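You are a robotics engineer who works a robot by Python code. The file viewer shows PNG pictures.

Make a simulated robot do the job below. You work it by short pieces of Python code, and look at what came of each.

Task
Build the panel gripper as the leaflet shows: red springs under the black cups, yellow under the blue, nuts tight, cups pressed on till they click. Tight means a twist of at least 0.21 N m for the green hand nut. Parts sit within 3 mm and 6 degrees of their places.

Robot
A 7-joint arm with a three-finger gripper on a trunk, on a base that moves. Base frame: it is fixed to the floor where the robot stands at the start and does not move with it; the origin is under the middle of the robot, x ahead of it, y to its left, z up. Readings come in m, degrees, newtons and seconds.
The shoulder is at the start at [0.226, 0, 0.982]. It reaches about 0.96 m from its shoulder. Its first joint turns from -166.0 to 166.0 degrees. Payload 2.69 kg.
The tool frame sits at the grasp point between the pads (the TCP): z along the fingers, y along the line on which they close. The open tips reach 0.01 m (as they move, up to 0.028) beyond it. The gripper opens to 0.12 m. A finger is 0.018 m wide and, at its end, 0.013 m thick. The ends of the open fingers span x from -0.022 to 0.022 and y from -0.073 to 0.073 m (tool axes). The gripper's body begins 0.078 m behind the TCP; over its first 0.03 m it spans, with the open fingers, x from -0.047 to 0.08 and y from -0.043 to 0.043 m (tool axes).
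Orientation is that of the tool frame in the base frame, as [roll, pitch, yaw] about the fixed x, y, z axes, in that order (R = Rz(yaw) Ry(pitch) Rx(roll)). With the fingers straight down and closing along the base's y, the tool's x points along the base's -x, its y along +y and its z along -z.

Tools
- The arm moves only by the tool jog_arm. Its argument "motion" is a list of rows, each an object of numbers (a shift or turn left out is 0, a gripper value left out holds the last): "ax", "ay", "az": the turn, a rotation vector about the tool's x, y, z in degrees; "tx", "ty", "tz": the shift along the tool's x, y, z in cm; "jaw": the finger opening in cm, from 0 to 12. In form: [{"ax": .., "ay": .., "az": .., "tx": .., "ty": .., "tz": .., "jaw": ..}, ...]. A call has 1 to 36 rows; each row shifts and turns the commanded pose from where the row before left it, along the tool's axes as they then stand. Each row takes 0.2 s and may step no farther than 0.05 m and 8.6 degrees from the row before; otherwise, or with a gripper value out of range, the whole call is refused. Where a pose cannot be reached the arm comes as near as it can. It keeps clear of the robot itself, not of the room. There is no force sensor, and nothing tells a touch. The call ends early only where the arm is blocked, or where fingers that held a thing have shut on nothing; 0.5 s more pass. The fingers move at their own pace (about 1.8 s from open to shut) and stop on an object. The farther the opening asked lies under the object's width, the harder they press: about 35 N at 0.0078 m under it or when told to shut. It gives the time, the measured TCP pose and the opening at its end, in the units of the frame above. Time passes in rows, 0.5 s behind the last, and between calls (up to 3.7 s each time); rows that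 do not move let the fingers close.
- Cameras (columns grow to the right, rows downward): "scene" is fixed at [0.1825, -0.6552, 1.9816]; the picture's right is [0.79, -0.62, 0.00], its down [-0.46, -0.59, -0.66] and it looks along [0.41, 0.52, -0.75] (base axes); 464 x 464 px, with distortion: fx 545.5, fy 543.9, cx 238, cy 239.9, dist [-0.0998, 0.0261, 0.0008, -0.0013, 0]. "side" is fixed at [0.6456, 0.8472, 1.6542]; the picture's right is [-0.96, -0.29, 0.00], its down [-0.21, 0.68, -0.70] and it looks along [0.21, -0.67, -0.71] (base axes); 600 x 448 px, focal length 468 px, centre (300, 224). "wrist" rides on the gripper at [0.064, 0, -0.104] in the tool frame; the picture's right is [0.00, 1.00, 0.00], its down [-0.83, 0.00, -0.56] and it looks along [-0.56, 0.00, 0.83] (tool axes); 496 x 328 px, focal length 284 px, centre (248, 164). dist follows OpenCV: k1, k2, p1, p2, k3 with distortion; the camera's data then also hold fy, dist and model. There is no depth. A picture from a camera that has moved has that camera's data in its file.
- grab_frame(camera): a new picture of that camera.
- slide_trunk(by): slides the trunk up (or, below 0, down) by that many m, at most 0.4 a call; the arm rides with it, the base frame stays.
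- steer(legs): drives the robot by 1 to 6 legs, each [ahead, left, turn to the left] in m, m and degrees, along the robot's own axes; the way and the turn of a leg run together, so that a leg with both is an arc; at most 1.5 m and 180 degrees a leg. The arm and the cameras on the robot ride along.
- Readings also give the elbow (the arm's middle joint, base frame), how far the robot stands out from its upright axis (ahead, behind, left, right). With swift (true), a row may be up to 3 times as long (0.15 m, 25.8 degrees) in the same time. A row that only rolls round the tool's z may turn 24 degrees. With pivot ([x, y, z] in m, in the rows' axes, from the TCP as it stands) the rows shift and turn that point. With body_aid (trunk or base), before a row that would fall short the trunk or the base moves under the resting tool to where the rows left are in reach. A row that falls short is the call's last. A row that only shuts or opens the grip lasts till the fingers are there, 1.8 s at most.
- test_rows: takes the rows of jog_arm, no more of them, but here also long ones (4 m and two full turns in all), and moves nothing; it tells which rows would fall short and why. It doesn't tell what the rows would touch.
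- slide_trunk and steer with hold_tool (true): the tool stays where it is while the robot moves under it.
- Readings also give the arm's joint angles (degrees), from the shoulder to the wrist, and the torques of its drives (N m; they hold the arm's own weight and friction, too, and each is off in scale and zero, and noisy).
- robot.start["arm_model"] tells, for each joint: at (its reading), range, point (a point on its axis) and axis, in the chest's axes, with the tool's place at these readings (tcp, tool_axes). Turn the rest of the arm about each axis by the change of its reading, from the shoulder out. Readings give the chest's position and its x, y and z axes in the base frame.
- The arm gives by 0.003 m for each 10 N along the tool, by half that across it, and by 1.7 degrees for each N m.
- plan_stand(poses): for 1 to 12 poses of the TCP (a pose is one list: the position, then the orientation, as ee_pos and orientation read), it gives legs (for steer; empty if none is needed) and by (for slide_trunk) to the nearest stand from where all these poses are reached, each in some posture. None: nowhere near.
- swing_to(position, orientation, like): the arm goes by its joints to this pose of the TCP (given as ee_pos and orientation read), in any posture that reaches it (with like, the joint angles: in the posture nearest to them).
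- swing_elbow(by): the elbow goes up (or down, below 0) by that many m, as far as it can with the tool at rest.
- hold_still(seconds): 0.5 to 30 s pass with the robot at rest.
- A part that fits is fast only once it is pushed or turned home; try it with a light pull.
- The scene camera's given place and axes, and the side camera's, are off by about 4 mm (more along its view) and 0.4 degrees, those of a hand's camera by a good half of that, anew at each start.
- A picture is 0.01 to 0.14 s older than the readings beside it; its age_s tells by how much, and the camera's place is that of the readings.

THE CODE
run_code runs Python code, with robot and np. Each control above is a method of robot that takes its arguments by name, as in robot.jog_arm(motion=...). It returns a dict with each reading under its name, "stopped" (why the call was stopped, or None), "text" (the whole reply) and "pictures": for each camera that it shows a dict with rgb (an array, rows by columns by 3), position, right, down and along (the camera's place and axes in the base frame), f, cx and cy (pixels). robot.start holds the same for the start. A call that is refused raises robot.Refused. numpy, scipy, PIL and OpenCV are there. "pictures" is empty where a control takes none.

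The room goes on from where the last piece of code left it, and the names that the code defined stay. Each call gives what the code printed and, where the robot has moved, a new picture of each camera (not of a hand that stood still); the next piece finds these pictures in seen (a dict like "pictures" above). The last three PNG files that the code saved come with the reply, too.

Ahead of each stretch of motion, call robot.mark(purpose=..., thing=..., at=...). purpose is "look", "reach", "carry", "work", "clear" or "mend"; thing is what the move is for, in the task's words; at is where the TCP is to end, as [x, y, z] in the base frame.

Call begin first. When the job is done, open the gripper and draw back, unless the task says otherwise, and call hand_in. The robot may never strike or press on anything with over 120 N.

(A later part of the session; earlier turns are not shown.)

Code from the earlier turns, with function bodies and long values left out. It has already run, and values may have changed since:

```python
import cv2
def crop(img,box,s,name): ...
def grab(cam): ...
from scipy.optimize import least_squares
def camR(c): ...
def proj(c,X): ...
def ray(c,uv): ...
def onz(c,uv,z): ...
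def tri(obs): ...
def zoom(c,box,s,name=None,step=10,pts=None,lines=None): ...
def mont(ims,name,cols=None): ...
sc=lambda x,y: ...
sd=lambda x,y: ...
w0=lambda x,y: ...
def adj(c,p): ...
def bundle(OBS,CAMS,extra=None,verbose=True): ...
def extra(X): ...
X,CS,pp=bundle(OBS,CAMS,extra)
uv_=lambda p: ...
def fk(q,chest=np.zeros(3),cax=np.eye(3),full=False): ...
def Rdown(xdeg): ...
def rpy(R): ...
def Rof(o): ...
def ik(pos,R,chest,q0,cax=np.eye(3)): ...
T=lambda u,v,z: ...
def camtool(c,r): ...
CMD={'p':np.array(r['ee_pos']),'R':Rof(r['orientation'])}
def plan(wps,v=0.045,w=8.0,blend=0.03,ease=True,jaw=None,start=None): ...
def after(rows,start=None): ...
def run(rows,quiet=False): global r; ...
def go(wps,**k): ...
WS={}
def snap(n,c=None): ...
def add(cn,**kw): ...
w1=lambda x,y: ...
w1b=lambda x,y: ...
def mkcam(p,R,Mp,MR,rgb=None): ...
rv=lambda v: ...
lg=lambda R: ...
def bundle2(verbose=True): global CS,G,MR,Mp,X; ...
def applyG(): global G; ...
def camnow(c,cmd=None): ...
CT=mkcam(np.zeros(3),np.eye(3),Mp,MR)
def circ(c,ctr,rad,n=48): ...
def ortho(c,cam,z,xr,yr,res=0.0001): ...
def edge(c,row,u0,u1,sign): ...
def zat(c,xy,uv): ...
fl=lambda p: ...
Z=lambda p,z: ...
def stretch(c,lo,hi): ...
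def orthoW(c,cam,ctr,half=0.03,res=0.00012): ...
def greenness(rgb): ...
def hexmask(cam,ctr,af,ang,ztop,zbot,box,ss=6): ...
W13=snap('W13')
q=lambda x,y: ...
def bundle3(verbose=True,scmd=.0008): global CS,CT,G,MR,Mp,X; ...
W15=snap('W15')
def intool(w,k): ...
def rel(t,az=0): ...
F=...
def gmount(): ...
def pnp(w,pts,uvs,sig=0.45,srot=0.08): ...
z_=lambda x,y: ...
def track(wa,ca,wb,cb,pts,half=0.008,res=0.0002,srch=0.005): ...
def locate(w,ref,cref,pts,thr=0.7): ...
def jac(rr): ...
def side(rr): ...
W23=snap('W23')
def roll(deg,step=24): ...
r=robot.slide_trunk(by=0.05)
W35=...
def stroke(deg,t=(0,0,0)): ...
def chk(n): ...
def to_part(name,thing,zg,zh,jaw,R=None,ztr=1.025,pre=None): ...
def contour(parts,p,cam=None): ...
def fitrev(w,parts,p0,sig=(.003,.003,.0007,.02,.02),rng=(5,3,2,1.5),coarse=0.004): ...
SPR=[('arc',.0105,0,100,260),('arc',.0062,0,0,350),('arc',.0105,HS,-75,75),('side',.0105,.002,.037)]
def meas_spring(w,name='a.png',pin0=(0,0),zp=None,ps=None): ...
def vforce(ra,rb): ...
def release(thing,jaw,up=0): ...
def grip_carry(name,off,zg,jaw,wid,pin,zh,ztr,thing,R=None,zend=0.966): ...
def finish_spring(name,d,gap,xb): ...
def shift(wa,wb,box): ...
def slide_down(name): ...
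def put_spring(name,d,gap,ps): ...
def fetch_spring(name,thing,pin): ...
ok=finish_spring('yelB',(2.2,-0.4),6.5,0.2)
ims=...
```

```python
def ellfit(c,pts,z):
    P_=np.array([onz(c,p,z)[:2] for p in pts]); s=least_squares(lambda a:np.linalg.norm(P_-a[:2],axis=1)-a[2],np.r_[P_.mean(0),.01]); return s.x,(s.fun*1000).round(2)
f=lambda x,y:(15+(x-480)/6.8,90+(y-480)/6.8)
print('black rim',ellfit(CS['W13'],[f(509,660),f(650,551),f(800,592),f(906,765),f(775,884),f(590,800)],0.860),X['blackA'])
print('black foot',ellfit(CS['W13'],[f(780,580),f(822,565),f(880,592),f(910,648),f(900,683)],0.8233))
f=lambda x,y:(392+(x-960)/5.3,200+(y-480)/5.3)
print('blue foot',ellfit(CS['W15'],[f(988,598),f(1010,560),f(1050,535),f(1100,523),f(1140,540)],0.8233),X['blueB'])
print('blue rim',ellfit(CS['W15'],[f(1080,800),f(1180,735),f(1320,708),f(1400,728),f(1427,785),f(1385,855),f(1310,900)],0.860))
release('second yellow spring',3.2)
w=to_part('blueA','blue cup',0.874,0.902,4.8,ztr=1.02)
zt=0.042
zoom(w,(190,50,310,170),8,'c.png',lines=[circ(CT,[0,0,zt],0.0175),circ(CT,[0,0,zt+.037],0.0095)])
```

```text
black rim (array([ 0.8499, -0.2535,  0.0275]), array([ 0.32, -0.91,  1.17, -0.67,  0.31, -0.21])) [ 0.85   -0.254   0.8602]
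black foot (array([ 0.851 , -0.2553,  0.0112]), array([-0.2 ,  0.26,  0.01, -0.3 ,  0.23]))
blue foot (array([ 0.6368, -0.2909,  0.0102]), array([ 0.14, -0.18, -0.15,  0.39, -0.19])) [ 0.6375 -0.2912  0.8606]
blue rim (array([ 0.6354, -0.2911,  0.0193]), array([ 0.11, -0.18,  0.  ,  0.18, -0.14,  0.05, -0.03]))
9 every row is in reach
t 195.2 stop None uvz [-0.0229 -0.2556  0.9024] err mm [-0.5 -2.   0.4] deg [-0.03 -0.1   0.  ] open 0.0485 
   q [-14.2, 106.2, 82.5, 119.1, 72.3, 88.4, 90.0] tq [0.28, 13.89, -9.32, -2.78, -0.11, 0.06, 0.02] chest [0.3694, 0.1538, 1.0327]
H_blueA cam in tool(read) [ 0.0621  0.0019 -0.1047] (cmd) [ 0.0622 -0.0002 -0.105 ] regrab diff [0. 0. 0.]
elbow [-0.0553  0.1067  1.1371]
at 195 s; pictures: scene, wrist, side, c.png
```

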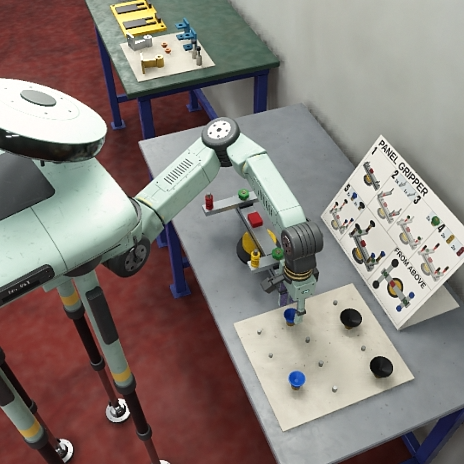

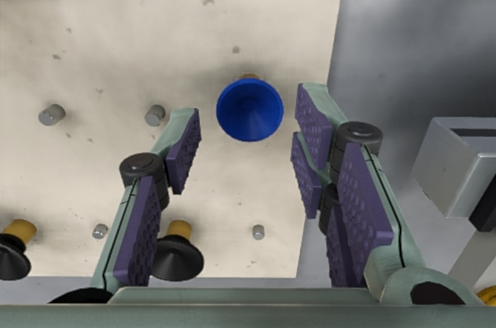

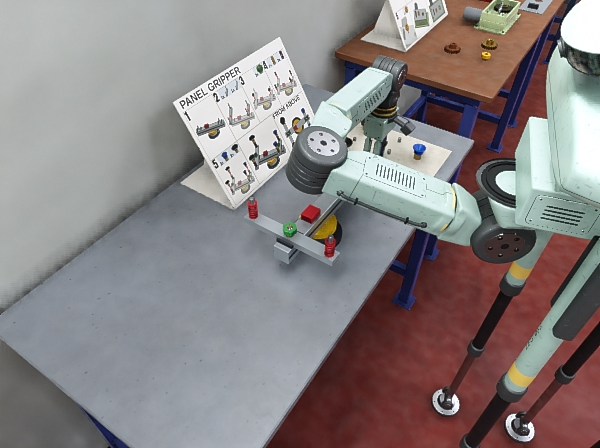

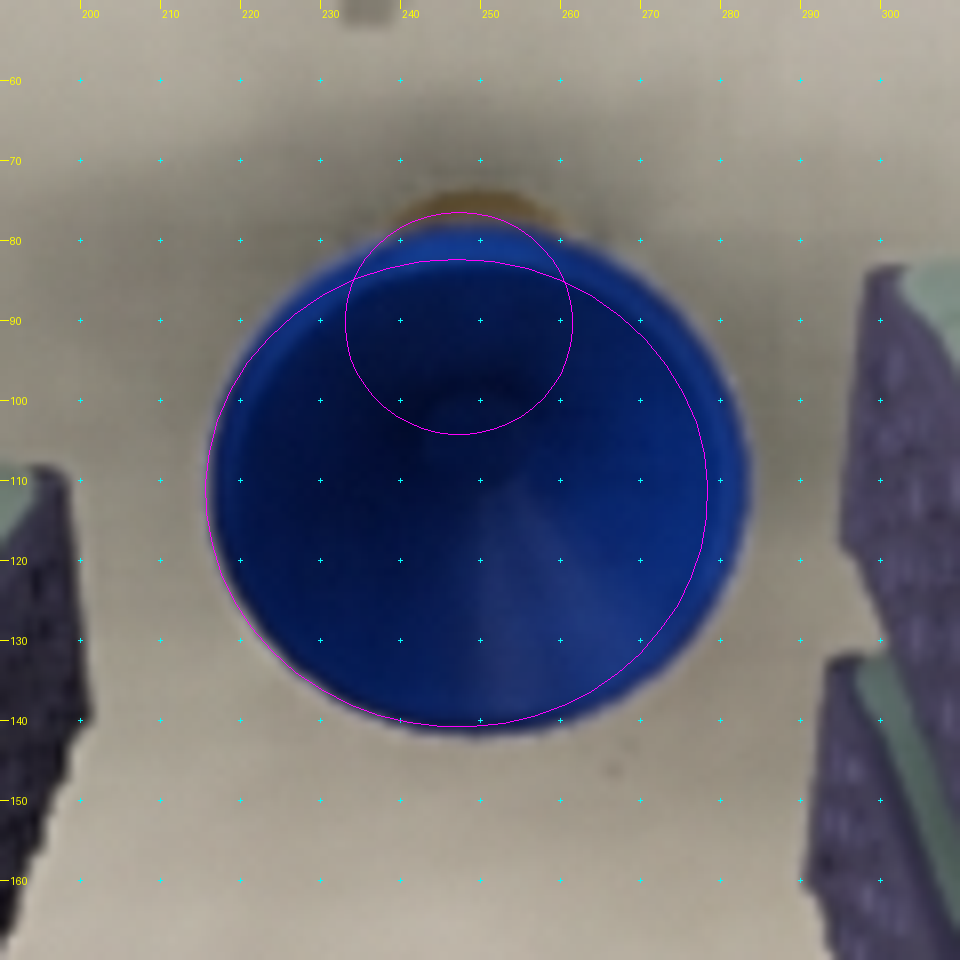

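```python
BLU=[('arc',.019,0,90,270),('arc',.019,0.0015,-80,80),('arc',.0102,.037,-40,40)]
p,L=fitrev(w,BLU,[0,0,0.042,0,0],sig=(.003,.003,.0007,.02,.02),coarse=.004); print(p[:3]*1000,np.degrees(p[3:]))
w=grip_carry('blueA',(p[:2]-[0,0.0003])*0.8,0.874,2.6,0.0375,'Pb1',1.030,1.052,'blue cup',zend=1.008)
SB=[('arc',.0105,0.0535,-80,80)]
def meas_cup(w,M,name='a.png',pin0=(0,0),zc=0.014):
    pc,L1=fitrev(w,M,[0.0005,0.0004,zc,0,0],sig=(.003,.003,.0007,.03,.03),coarse=.003)
    zp=r['ee_pos'][2]*.4+(CMD['p'][2]+.0003)*.6-0.9721
    pp,L2=fitrev(w,SB,[pin0[0],pin0[1],zp,0,0],sig=(.003,.003,.0002,.001,.001),coarse=.004)
    bot=pc[:3]+rv([pc[3],pc[4],0])@[0,0,.037]; print('cup top',pc[:3]*1000,'tilt',np.degrees(pc[3:]),'bottom',bot*1000,'pin',pp[:3]*1000)
    mont([zoom(w,(180,40,315,195),5.2),zoom(w,(180,40,315,195),5.2,lines=L1+L2)],name); return pc,bot,pp
pc,bot,pp=meas_cup(w,BLU); print(shift(WS['G_blueA'],w,(225,85,270,170)))
zoom(WS['G_blueA'],(180,40,315,195),5.2,'b.png')
```

```text
[-0.8976  1.5463 45.0466] [-0.1514 -1.0624]
t 197.1 stop None uvz [-0.022  -0.254   0.8727] err mm [-0.1 -1.4 -1.3] deg [-0.1   0.03  0.  ] open 0.0362 
   q [-14.1, 104.2, 86.0, 120.4, 75.7, 86.2, 89.5] tq [0.78, 14.92, -9.31, -2.08, -0.08, 0.03, -0.04] chest [0.3695, 0.1538, 1.0327]
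G_blueA cam in tool(read) [ 0.0637 -0.0002 -0.104 ] (cmd) [ 0.0634 -0.0014 -0.1027] regrab diff [0. 0. 0.]
11 every row is in reach
t 199.7 stop None uvz [ 0.0613 -0.1162  1.0326] err mm [0.5 1.  2.6] deg [-0.  0.  0.] open 0.0362 
   q [-29.5, 107.5, 67.7, 103.9, 66.8, 106.1, 114.6] tq [0.97, 15.09, -8.84, -2.54, -0.09, -0.12, -0.1] chest [0.3695, 0.1538, 1.0327]
C_blueA cam in tool(read) [ 0.0623  0.0006 -0.1029] (cmd) [ 0.0621  0.0018 -0.1055] regrab diff [0. 0. 0.]
cup top [ 0.5655  0.6139 13.2745] tilt [0.1044 1.5577] bottom [ 1.5713  0.5464 50.2608] pin [ 0.9922 -1.4533 59.1191]
(array([-0.4,  0.2]), 0.85)
at 200 s; pictures: scene, wrist, side, a.png, b.png
```

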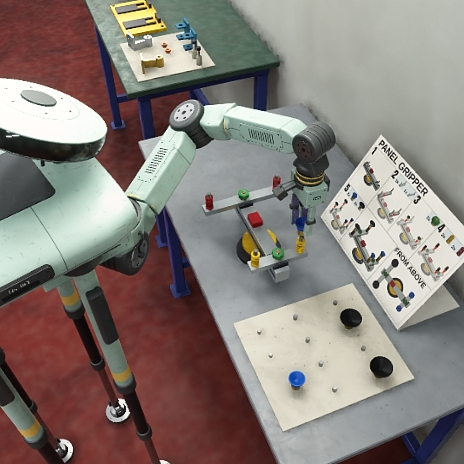

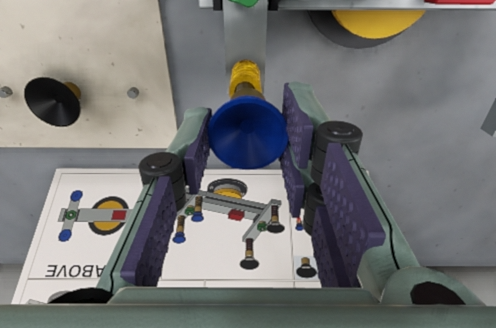

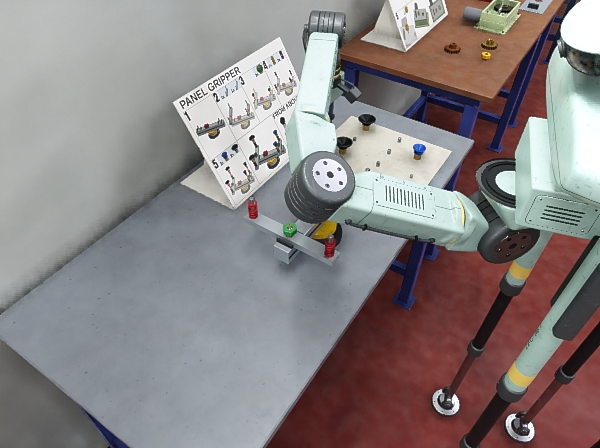

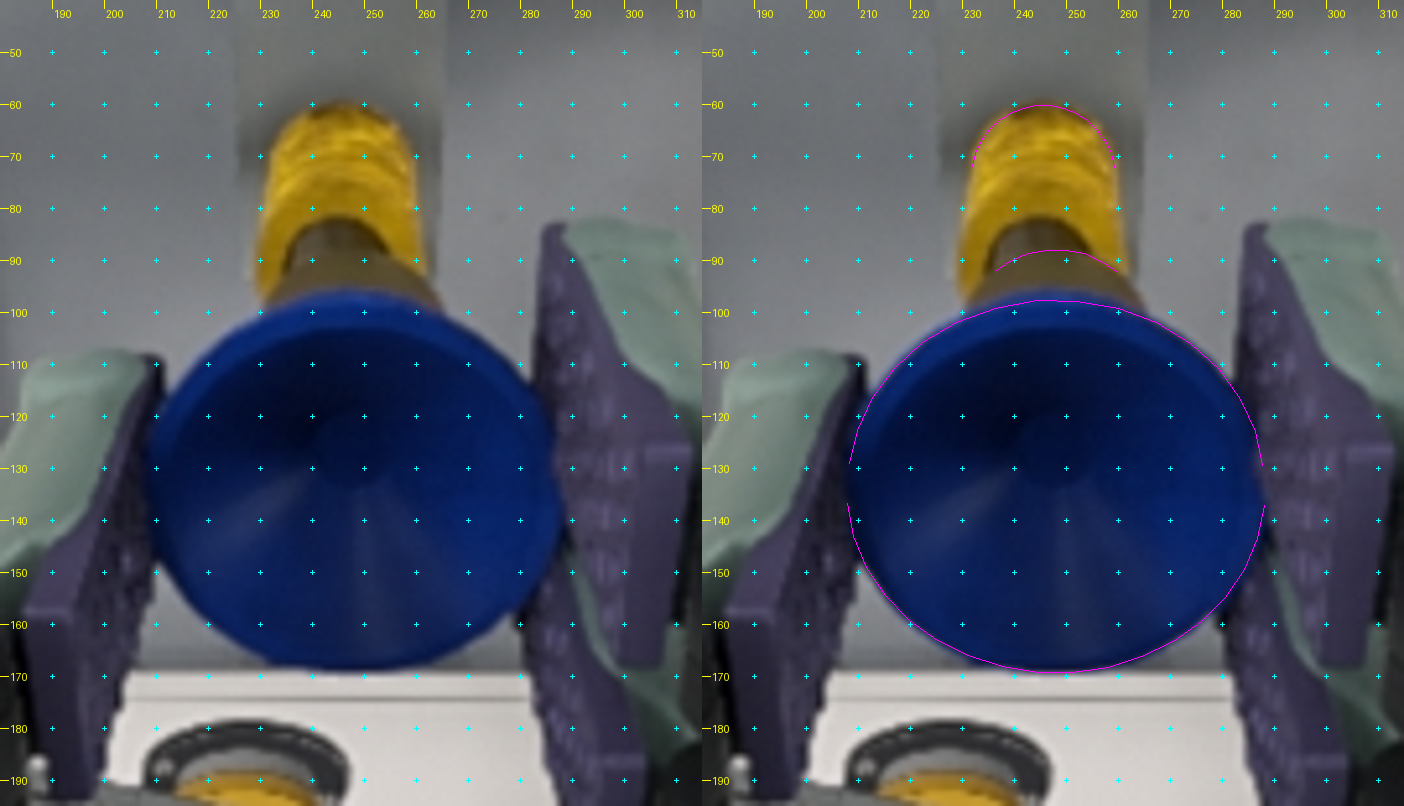

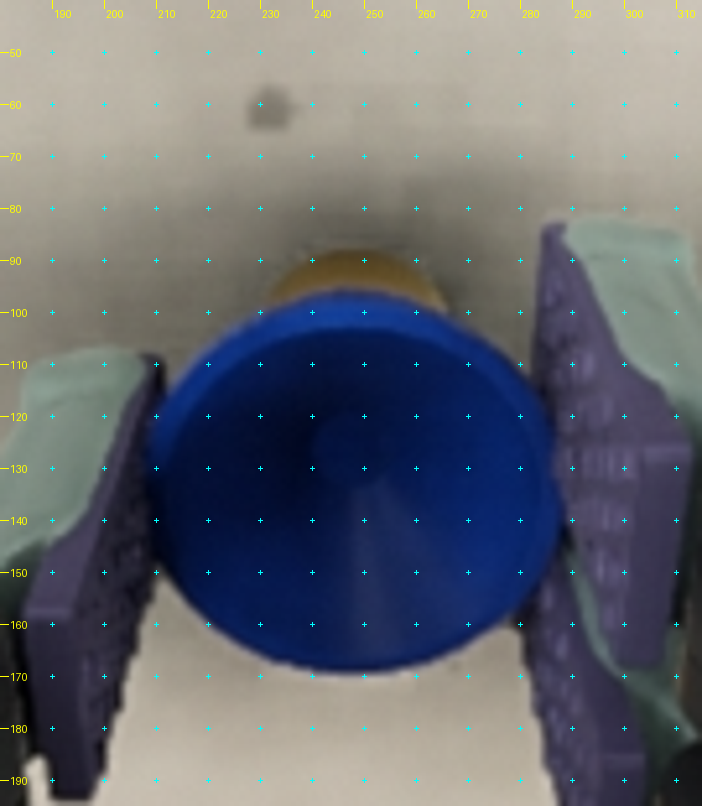

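```python
BLU=[('arc',.019,0,90,270),('arc',.019,0.003,-80,80),('arc',.0105,.037,-40,40)]
run([dict(ty=-0.1,tz=0.3),dict(tz=0.25)]); w=snap('L_blueA'); pc,bot,pp=meas_cup(w,BLU,pin0=(.001,0))
```

```text
t 200.6 stop None uvz [ 0.0625 -0.1184  1.0259] err mm [ 1.3 -0.5  1.4] deg [-0.  0.  0.] open 0.0362 
   q [-29.6, 107.6, 68.8, 104.5, 66.9, 104.9, 114.4] tq [1.11, 15.31, -9.37, -3.34, 0.0, -0.03, 0.02] chest [0.3694, 0.1538, 1.0332]
L_blueA cam in tool(read) [ 0.0629 -0.0003 -0.1032] (cmd) [ 0.0615 -0.0004 -0.1046] regrab diff [0. 0. 0.]
cup top [-0.059   0.7009 13.814 ] tilt [0.3348 2.0253] bottom [ 1.2485  0.4848 50.7902] pin [ 0.7635  0.775  53.1389]
at 201 s; pictures: scene, wrist, side, a.png
```

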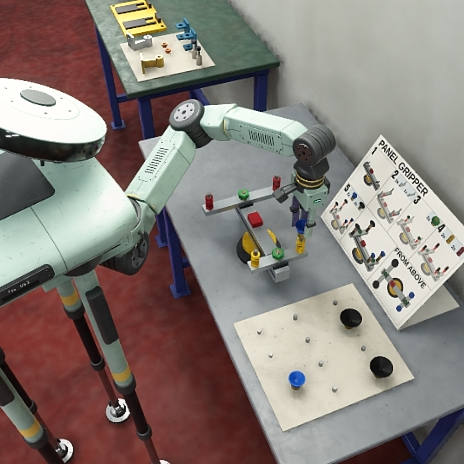

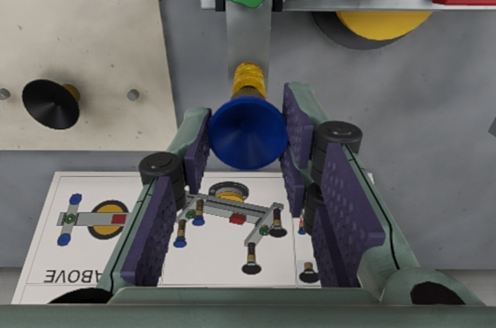

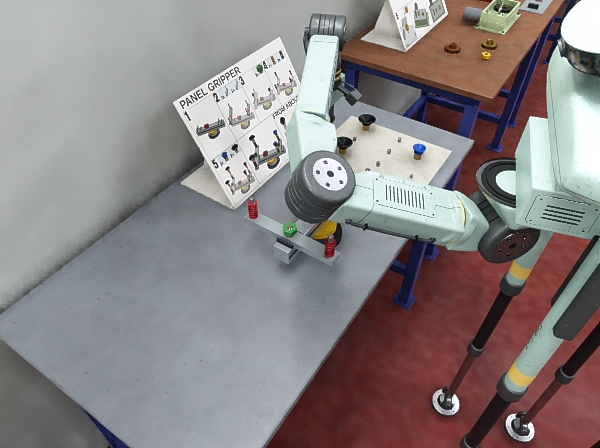

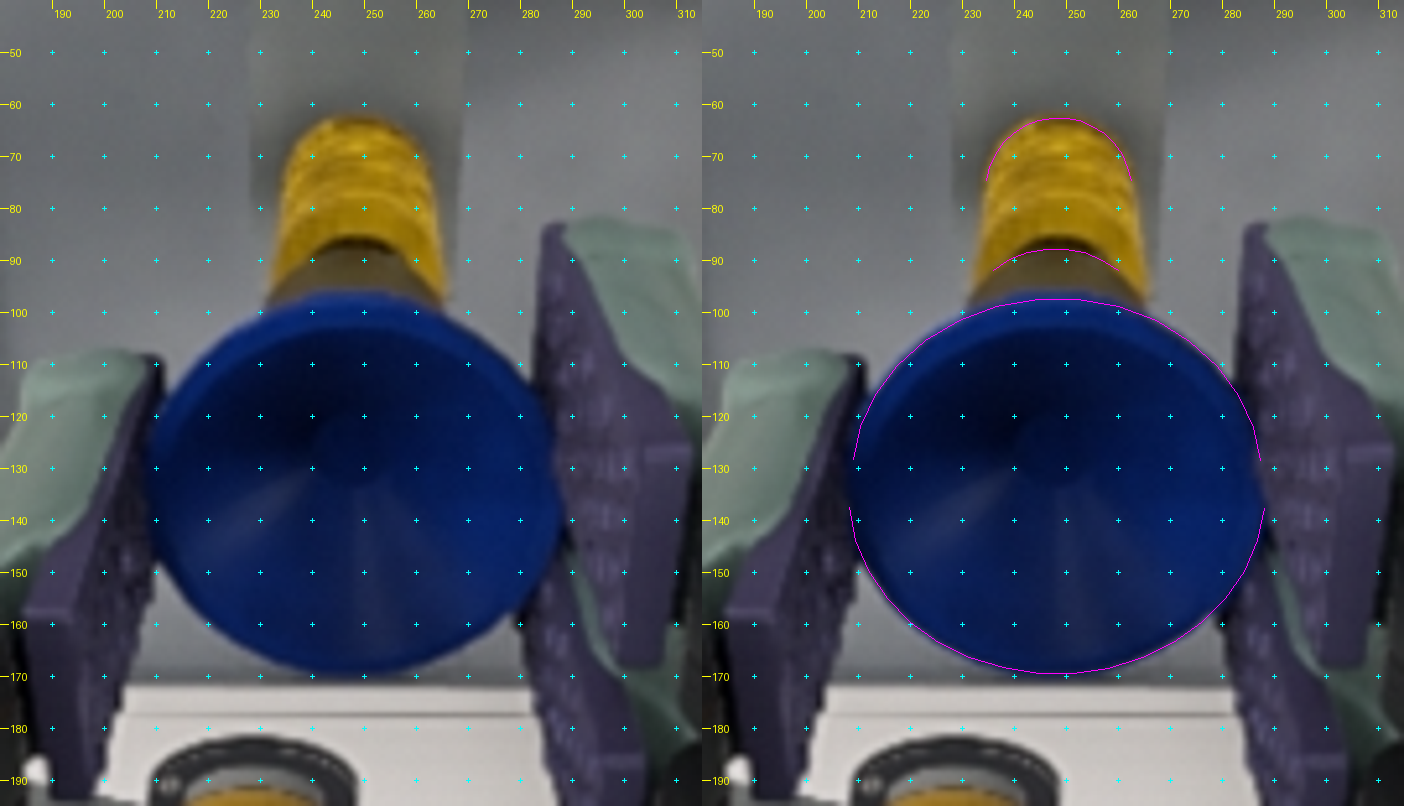

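```python
def camread(w):
    gp,gR=gmount(); R_=camR(w).T@gR; p_=(np.array(w['r']['ee_pos'])+w['position']-R_@gp)/2; c=mkcam(p_,R_,Mp,MR); c['tool']=(p_,R_); return c
def visible(c,pts,margin=14):
    out=[]
    for P_ in pts:
        u,v=proj(c,P_)[0]
        if margin<u<496-margin and 8<v<275 and not (v>72 and abs(u-248)<85+max(0,v-100)*0.5): out.append(P_)
    return out
LM=[X['m2'],X['m1'],X['lf'],X['p7'],X['p1'],X['rb1'],X['rib1'],X['rib2'],X['bc2'],X['bc3'],T(0.0195,-0.0945,0.9112),T(0.0195,-0.140,0.9112),T(-0.0205,-0.0945,0.9112),T(0.2165,-0.375,0.8228),T(0.013,0.0115,0.918),T(-0.013,0.0115,0.918),T(-0.013,0.0505,0.918),T(0.013,0.0505,0.918),Z(X['st2'],0.939),Z(X['st1'],0.939),F['sb1'],F['sb2'],T(0.0,-0.055,0.83),T(0,0.054,0.83),T(0.04,-0.04,0.83),T(-0.04,-0.04,0.83),T(0.04,0.04,0.83),T(-0.04,0.04,0.83)]
class Press:
    def __init__(s,name,box):
        s.n=name; s.w0=WS['L_'+name] if 'L_'+name in WS else WS['C_'+name]; s.c0=camread(s.w0); s.pts=visible(s.c0,LM); s.r0=s.w0['r']; s.z0=s.w0['cmd']['p'][2]; s.k=0; s.box=box; s.ims=[zoom(s.w0,(175,45,320,195),3.2,step=20)]; print(len(s.pts),'marks')
    def step(s,rows):
        run(rows); s.k+=1; w=snap('P_%s%d'%(s.n,s.k)); cb=camread(w)
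        t=track(s.w0,s.c0,w,cb,s.pts); ok=[i for i,a in enumerate(t) if a[1]>0.85]
        import io,contextlib
        with contextlib.redirect_stdout(io.StringIO()): p,R=pnp(w,[s.pts[i] for i in ok],[t[i][0] for i in ok])
        s.dz=(s.c0['tool'][0][2]-p[2])*1000; s.cmd=(s.z0-CMD['p'][2])*1000; s.f=vforce(s.r0,r); s.slip=shift(s.w0,w,s.box)
        print('>> cmd %.1f true %.1f (n=%d) read %.1f'%(s.cmd,s.dz,len(ok),(s.c0['tool'][0][2]-cb['tool'][0][2])*1000),'force',s.f.round(1),'side',side(r).round(1),'slip px',s.slip)
        s.ims.append(zoom(w,(175,45,320,195),3.2,step=20)); mont(s.ims[-6:],'a.png',3); return w
robot.mark(purpose='work',thing='blue cup',at=fl(Z(CMD['p'],1.008)))
pr=Press('blueA',(222,92,275,165))
pr.step([dict(tx=-0.03,ty=0.02,tz=0.2),dict(tz=0.25),dict(tz=0.3),dict(tz=0.3)]);
```

```text
7 marks
t 201.8 stop None uvz [ 0.0628 -0.1182  1.0133] err mm [ 1.3 -0.5 -0.7] deg [-0.1   0.03  0.  ] open 0.0362 
   q [-29.9, 106.6, 69.7, 105.6, 67.8, 104.0, 114.4] tq [-0.09, 15.04, -8.64, -3.4, 0.35, 0.27, -0.04] chest [0.3697, 0.1541, 1.0335]
P_blueA1 cam in tool(read) [ 0.0617  0.0005 -0.104 ] (cmd) [ 0.0603  0.0006 -0.1033] regrab diff [0. 0. 0.]
>> cmd 10.5 true 11.9 (n=7) read 12.3 force [-1.2 -1.4  1.5] side [ 0.9 -1.8] slip px (array([ 0. , -0.2]), 0.99)
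at 202 s; pictures: scene, wrist, side, a.png
```

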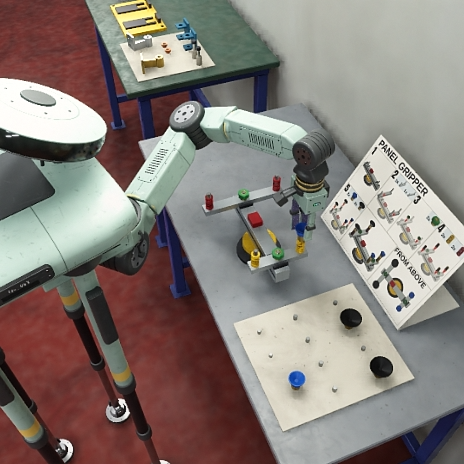

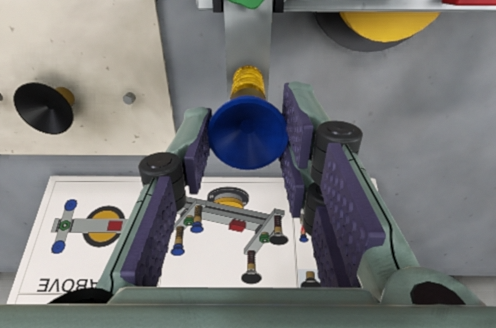

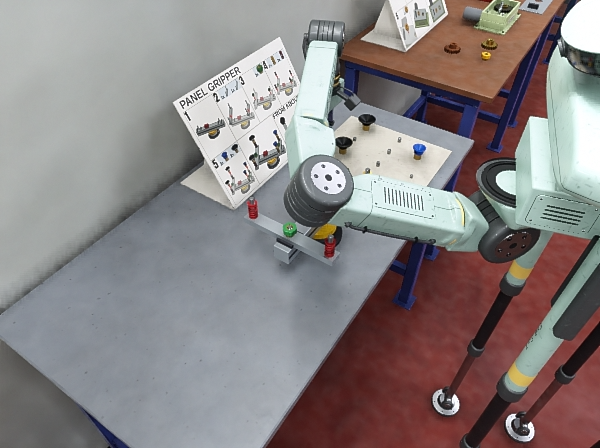

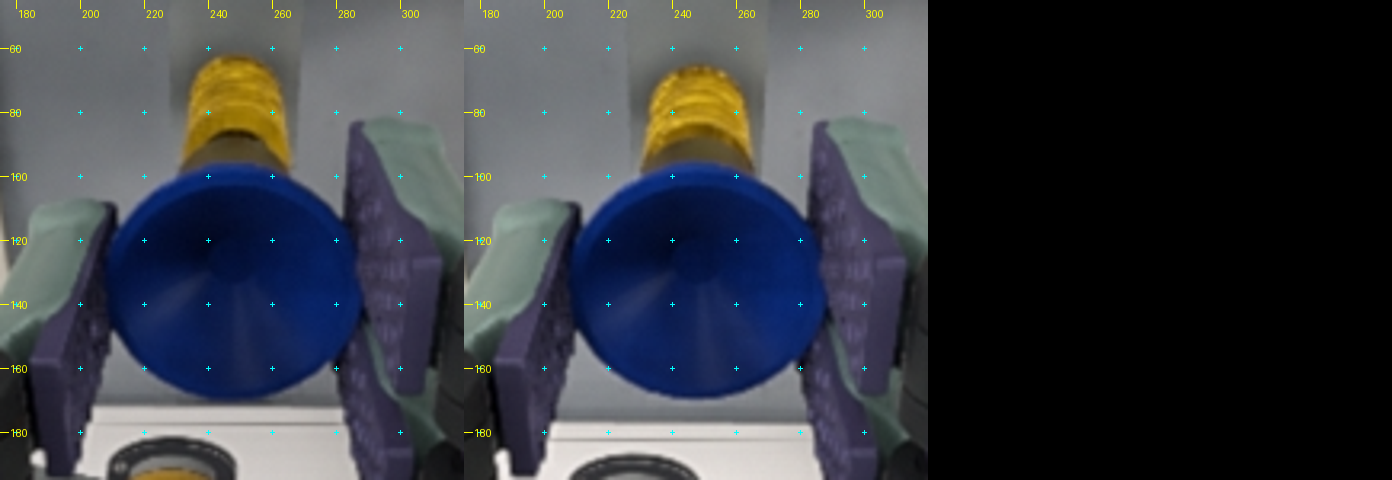

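```python
pr.step([dict(tx=0.015,ty=-0.03,tz=0.3),dict(tz=0.3)]);
pr.step([dict(tz=0.25),dict(tz=0.2)]);
```

```text
t 202.5 stop None uvz [ 0.0622 -0.1179  1.0095] err mm [1.1 0.2 1.5] deg [ 0.1  -0.03  0.  ] open 0.0362 
   q [-30.0, 106.3, 70.0, 106.0, 68.2, 103.7, 114.2] tq [0.34, 14.98, -9.43, -2.96, 0.04, 0.08, -0.03] chest [0.3699, 0.1542, 1.0334]
P_blueA2 cam in tool(read) [ 0.0639 -0.0002 -0.103 ] (cmd) [ 0.0629  0.0002 -0.1045] regrab diff [0. 0. 0.]
>> cmd 16.5 true 16.5 (n=7) read 16.5 force [-0.1 -0.6  0.4] side [ 0.1 -0.7] slip px (array([-0.2,  0. ]), 0.99)
t 203.1 stop None uvz [ 0.0609 -0.1177  1.0075] err mm [-0.1  0.7  4. ] deg [ 0.07 -0.12  0.  ] open 0.0362 
   q [-30.0, 106.2, 70.2, 106.3, 68.4, 103.5, 114.0] tq [0.16, 12.98, -6.87, -1.22, -0.15, 0.0, -0.01] chest [0.3695, 0.1543, 1.0337]
P_blueA3 cam in tool(read) [ 0.0624  0.0001 -0.1021] (cmd) [ 0.0629  0.0006 -0.106 ] regrab diff [0. 0. 0.]
>> cmd 21.0 true 18.3 (n=7) read 18.9 force [ 0.7 -0.3  8.6] side [-0.5 -0.1] slip px (array([0., 0.]), 0.99)
at 203 s; pictures: scene, wrist, side, a.png
```

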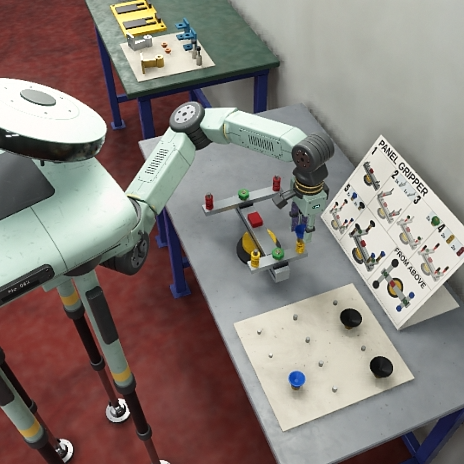

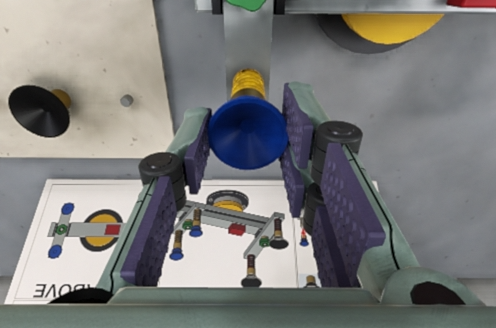

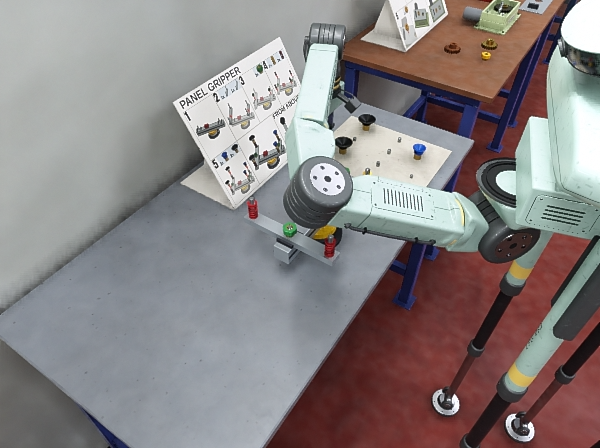

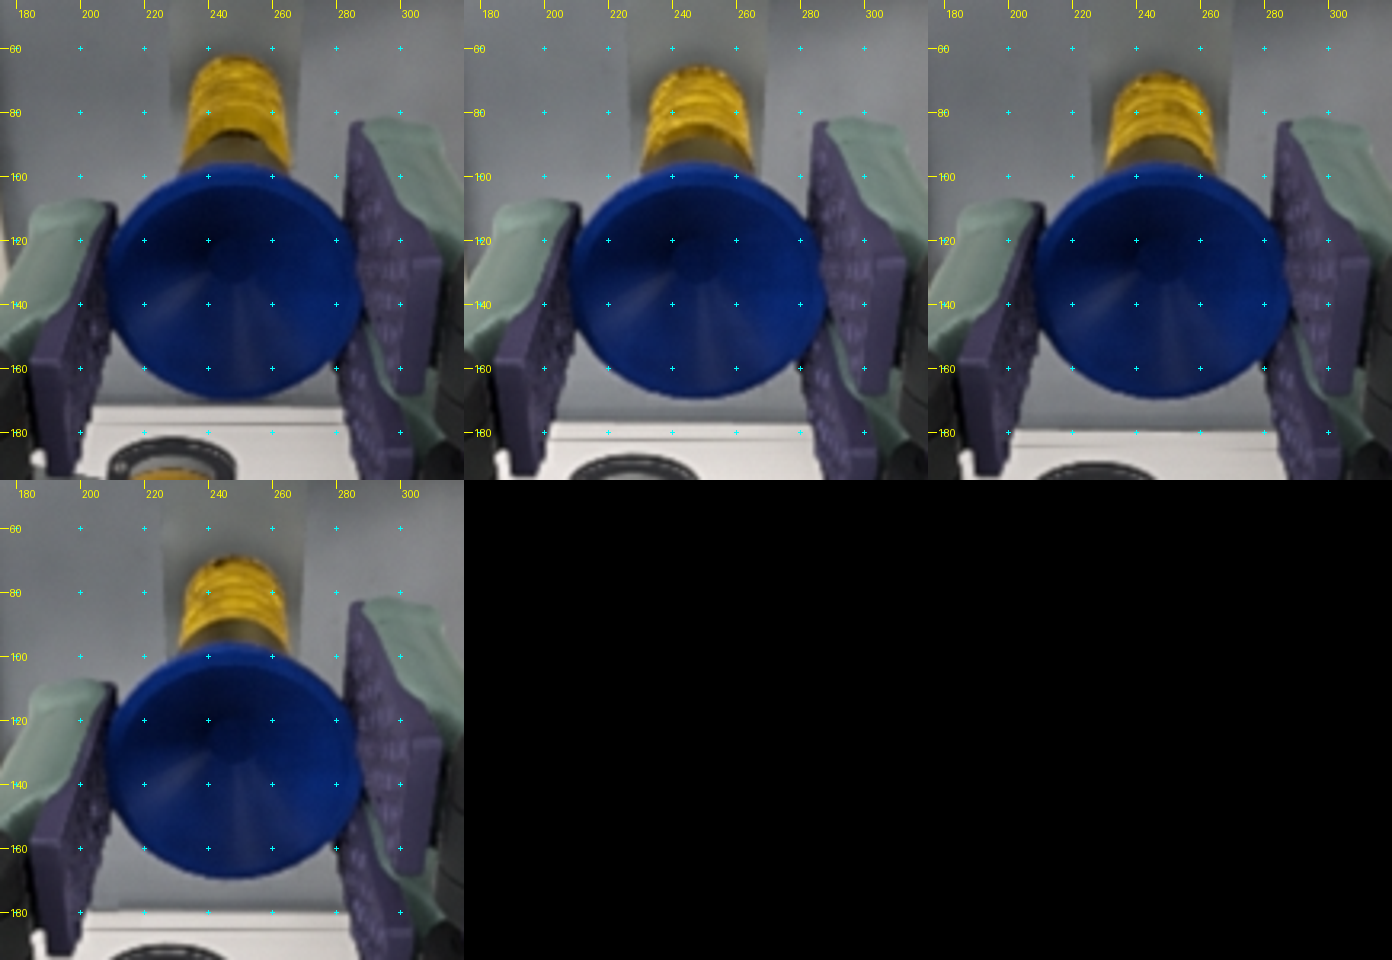

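```python
pr.step([dict(tz=0.25),dict(tz=0.25)]);
```

```text
t 203.7 stop None uvz [ 0.061  -0.1179  1.0073] err mm [-0.1  0.5  8.8] deg [-0.15 -0.16  0.1 ] open 0.0362 
   q [-29.9, 106.1, 70.3, 106.2, 68.6, 103.5, 114.0] tq [0.63, 10.01, -2.43, -0.28, 0.12, -0.52, -0.06] chest [0.3697, 0.1539, 1.0343]
P_blueA4 cam in tool(read) [ 0.0624 -0.0001 -0.1022] (cmd) [ 0.063   0.0005 -0.1108] regrab diff [0. 0. 0.]
>> cmd 26.0 true 18.1 (n=7) read 19.1 force [-0.7  1.5 21.3] side [1.3 1.3] slip px (array([0., 0.]), 0.99)
at 204 s; pictures: scene, wrist, side, a.png
```

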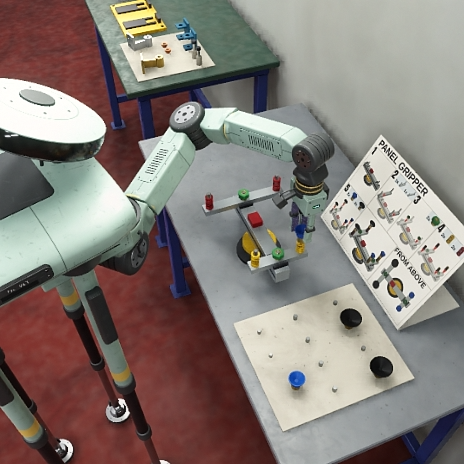

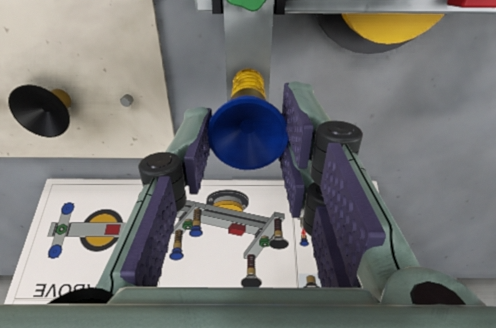

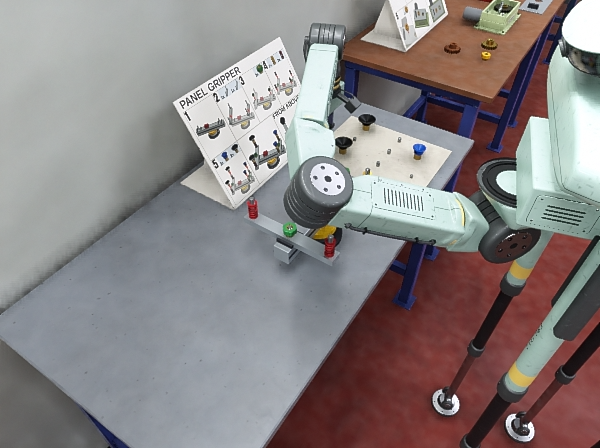

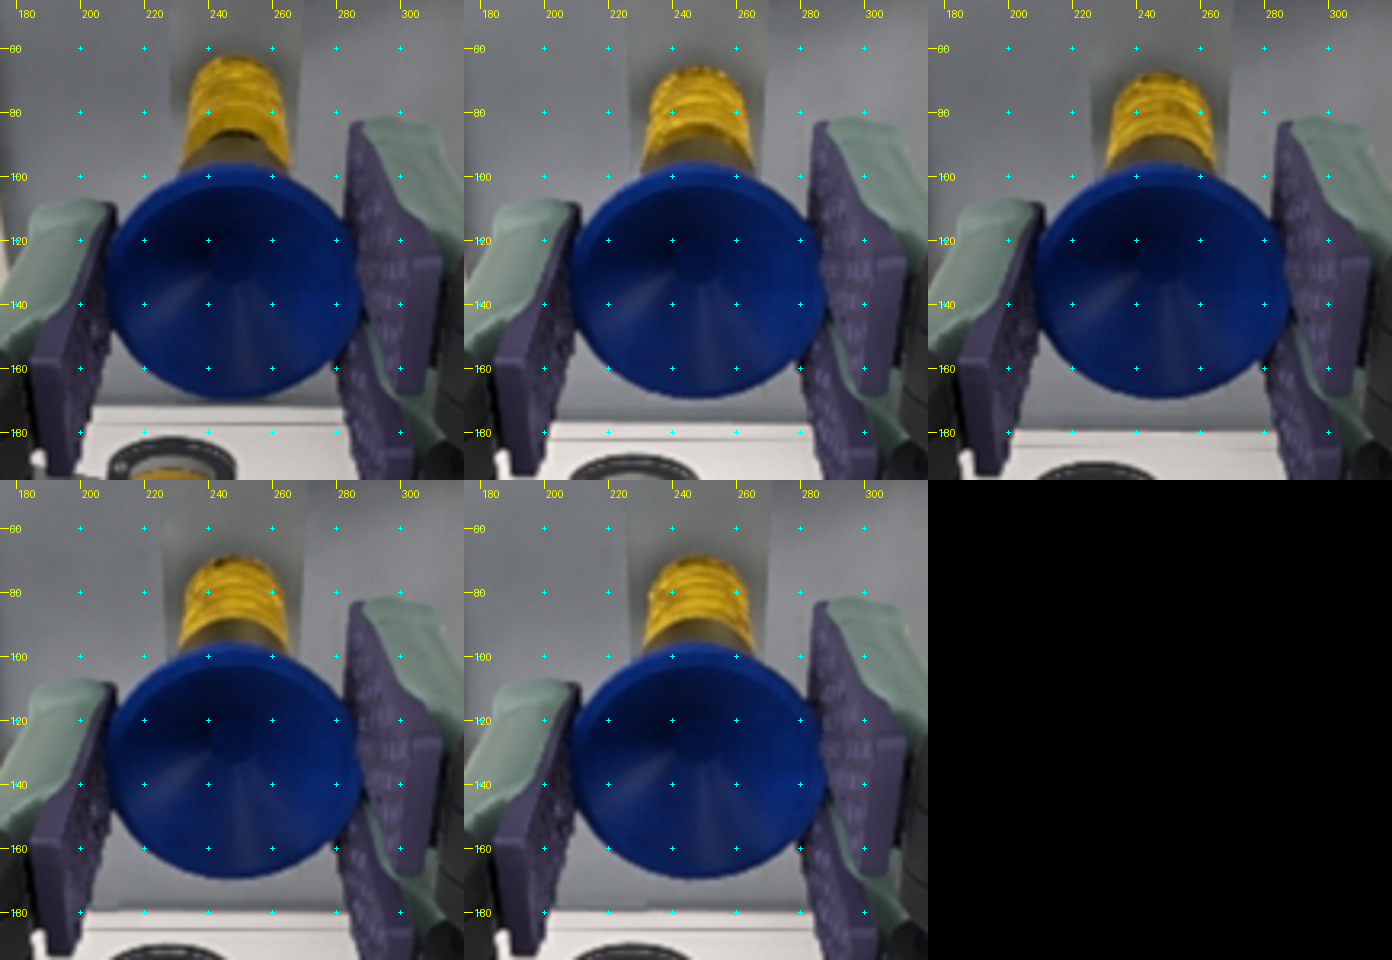

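```python
pr.step([dict(tz=-0.4),dict(tz=-0.4),dict(tz=-0.25)]);
```

```text
t 204.7 stop None uvz [ 0.0615 -0.1183  1.0083] err mm [ 0.3  0.  -0.7] deg [-0.29  0.09  0.1 ] open 0.0362 
   q [-29.9, 106.3, 70.0, 105.9, 68.2, 103.7, 114.2] tq [0.55, 16.13, -9.62, -2.76, 0.16, -0.05, -0.08] chest [0.3703, 0.1535, 1.0319]
P_blueA5 cam in tool(read) [ 0.0622 -0.0001 -0.1043] (cmd) [ 0.0619  0.0005 -0.1036] regrab diff [0. 0. 0.]
>> cmd 15.5 true 16.7 (n=7) read 17.0 force [-0.4 -0.1 -0.5] side [ 0.7 -0.4] slip px (array([0.2, 0.2]), 0.99)
at 205 s; pictures: scene, wrist, side, a.png
```

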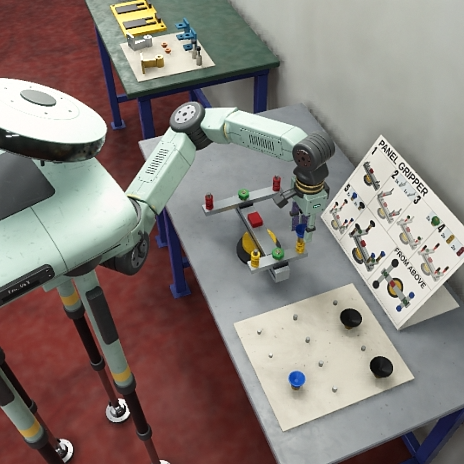

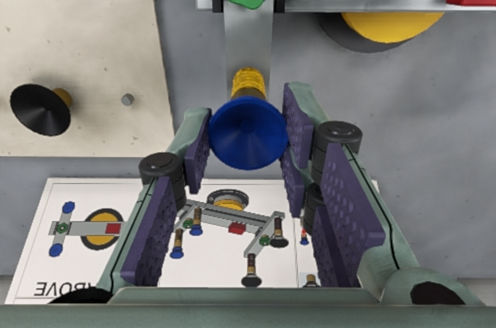

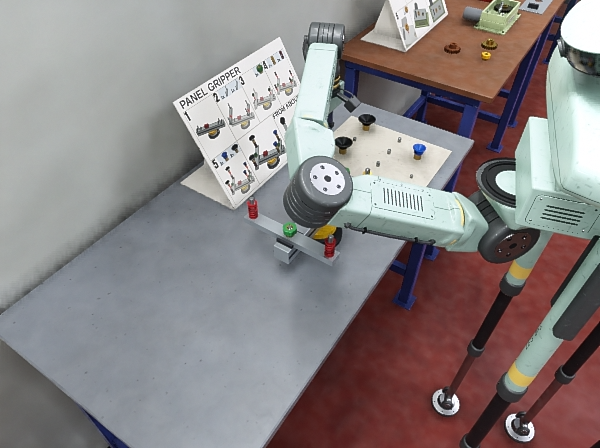

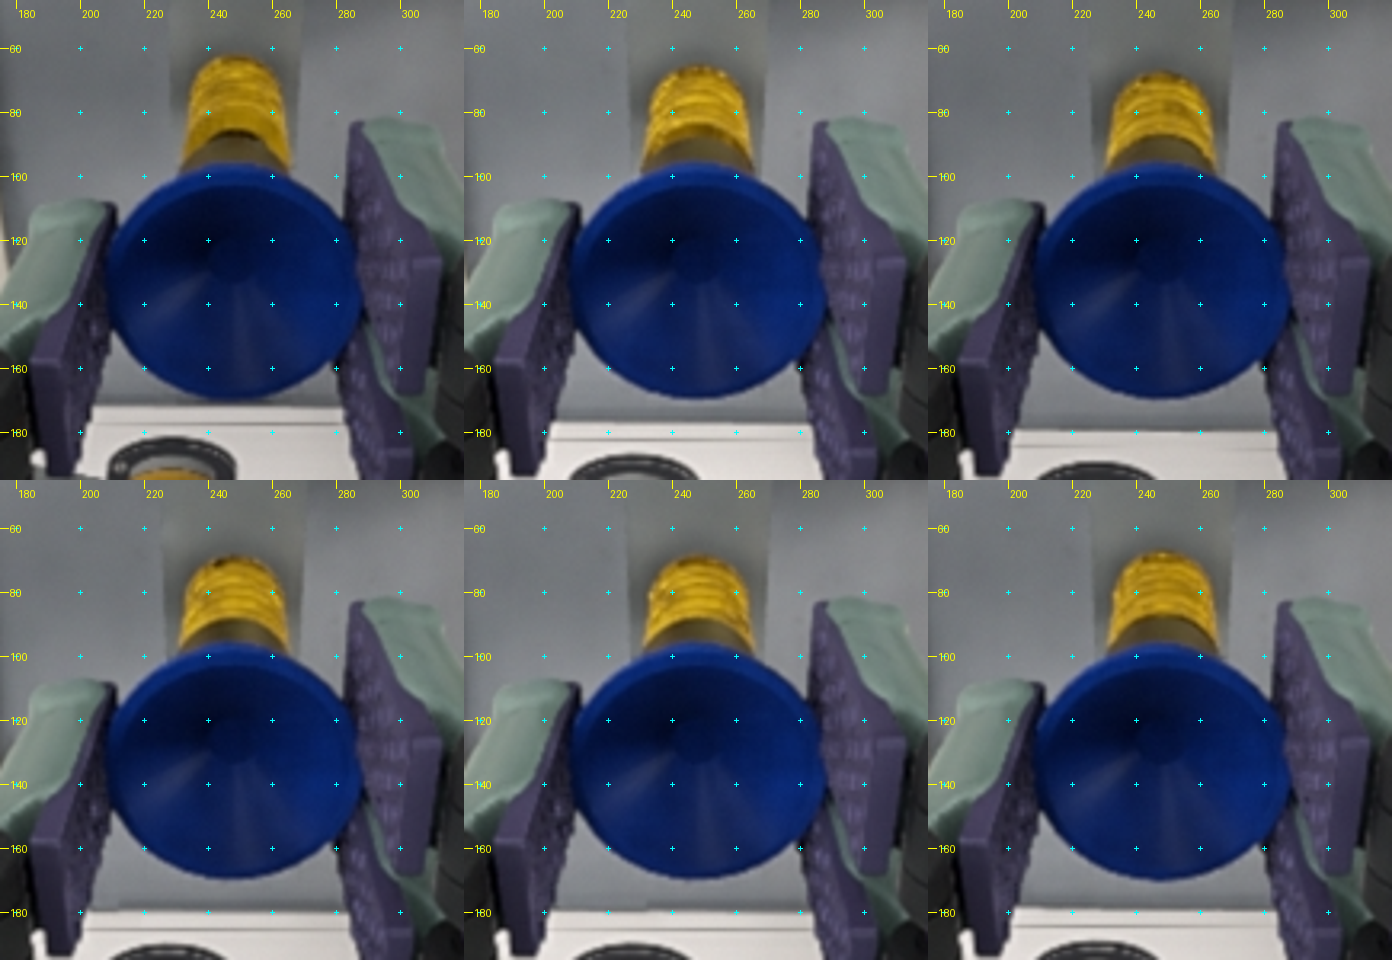

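```python
pr.step([dict(tz=-0.3)]);
```

```text
t 205.1 stop None uvz [ 0.0626 -0.1183  1.0111] err mm [ 1.3 -0.3 -0.9] deg [-0.26  0.18  0.1 ] open 0.0362 
   q [-29.9, 106.4, 69.8, 105.7, 68.0, 104.0, 114.3] tq [-0.13, 15.27, -9.51, -3.54, 0.42, 0.24, -0.02] chest [0.3702, 0.1533, 1.032]
P_blueA6 cam in tool(read) [ 0.0618 -0.0006 -0.1048] (cmd) [ 0.0603 -0.     -0.104 ] regrab diff [0. 0. 0.]
>> cmd 12.5 true 13.6 (n=7) read 14.0 force [-1.5 -1.3 -0.4] side [ 1.2 -1.8] slip px (array([0. , 0.4]), 0.99)
at 205 s; pictures: scene, wrist, side, a.png
```

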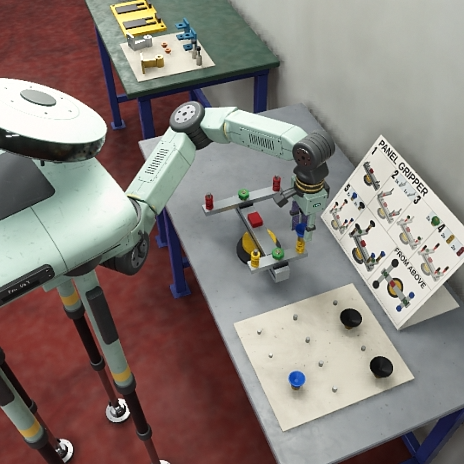

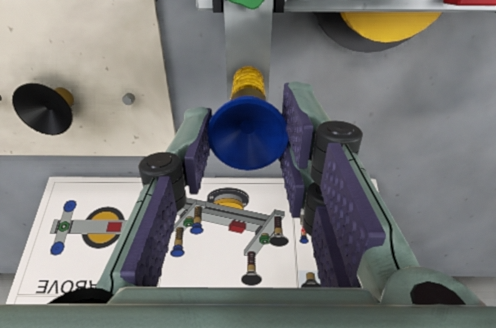

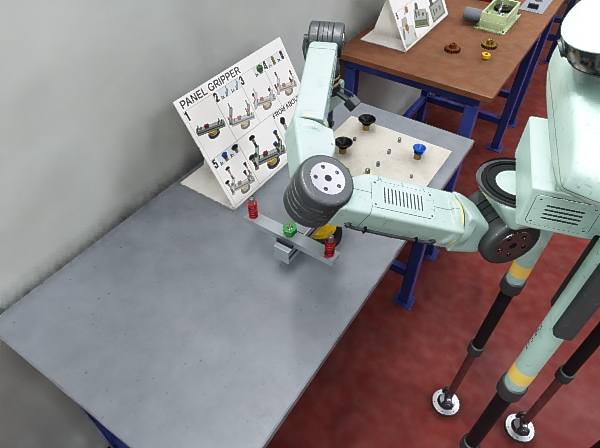

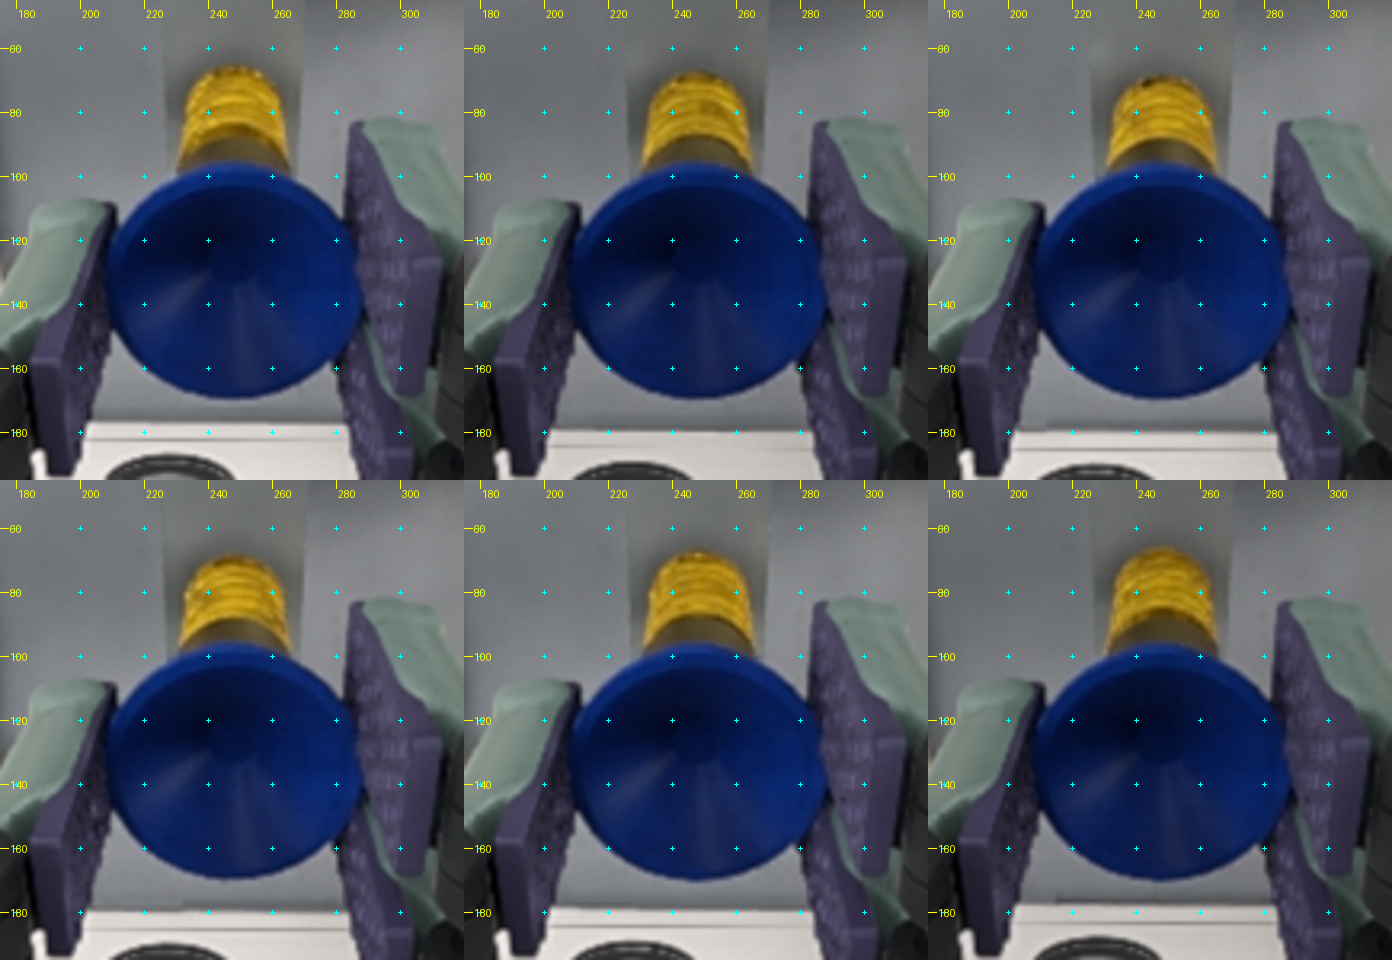

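```python
pr.step([dict(tz=-0.6),dict(tz=-0.75),dict(tx=0.01,ty=-0.02),dict(tz=0.3),dict(tz=0.4),dict(tz=0.5)]);
if pr.f[2]<6:
    pr.step([dict(tz=0.6),dict(tz=0.5),dict(tz=0.4),dict(tz=0.4)]);
```

```text
t 206.7 stop None uvz [ 0.0623 -0.1195  1.0121] err mm [ 0.9 -1.2 -1.4] deg [-0.19  0.06  0.1 ] open 0.0362 
   q [-29.8, 106.5, 69.7, 105.8, 68.0, 104.0, 114.1] tq [1.12, 16.03, -9.12, -3.07, -0.12, 0.06, -0.05] chest [0.3704, 0.1535, 1.032]
P_blueA7 cam in tool(read) [ 0.0634  0.0003 -0.1039] (cmd) [ 0.0623 -0.0003 -0.1025] regrab diff [0. 0. 0.]
>> cmd 11.0 true 12.8 (n=7) read 13.5 force [ 0.5 -0.3 -0.1] side [-0.4 -0.3] slip px (array([0. , 0.4]), 0.99)
t 207.8 stop None uvz [ 0.061  -0.1192  1.0046] err mm [-0.2 -0.5 10.1] deg [-0.06 -0.19  0.2 ] open 0.0362 
   q [-29.9, 105.8, 70.4, 106.6, 68.9, 103.3, 113.8] tq [1.26, 9.97, -2.53, -0.41, 0.26, -0.6, 0.02] chest [0.3699, 0.1539, 1.0327]
P_blueA8 cam in tool(read) [ 0.0636  0.0005 -0.1028] (cmd) [ 0.064  -0.0003 -0.1127] regrab diff [0. 0. 0.]
>> cmd 30.0 true 21.3 (n=7) read 21.5 force [-1.2  2.  21.3] side [1.9 1.3] slip px (array([0.2, 3.4]), 0.98)
at 208 s; pictures: scene, wrist, side, a.png
```

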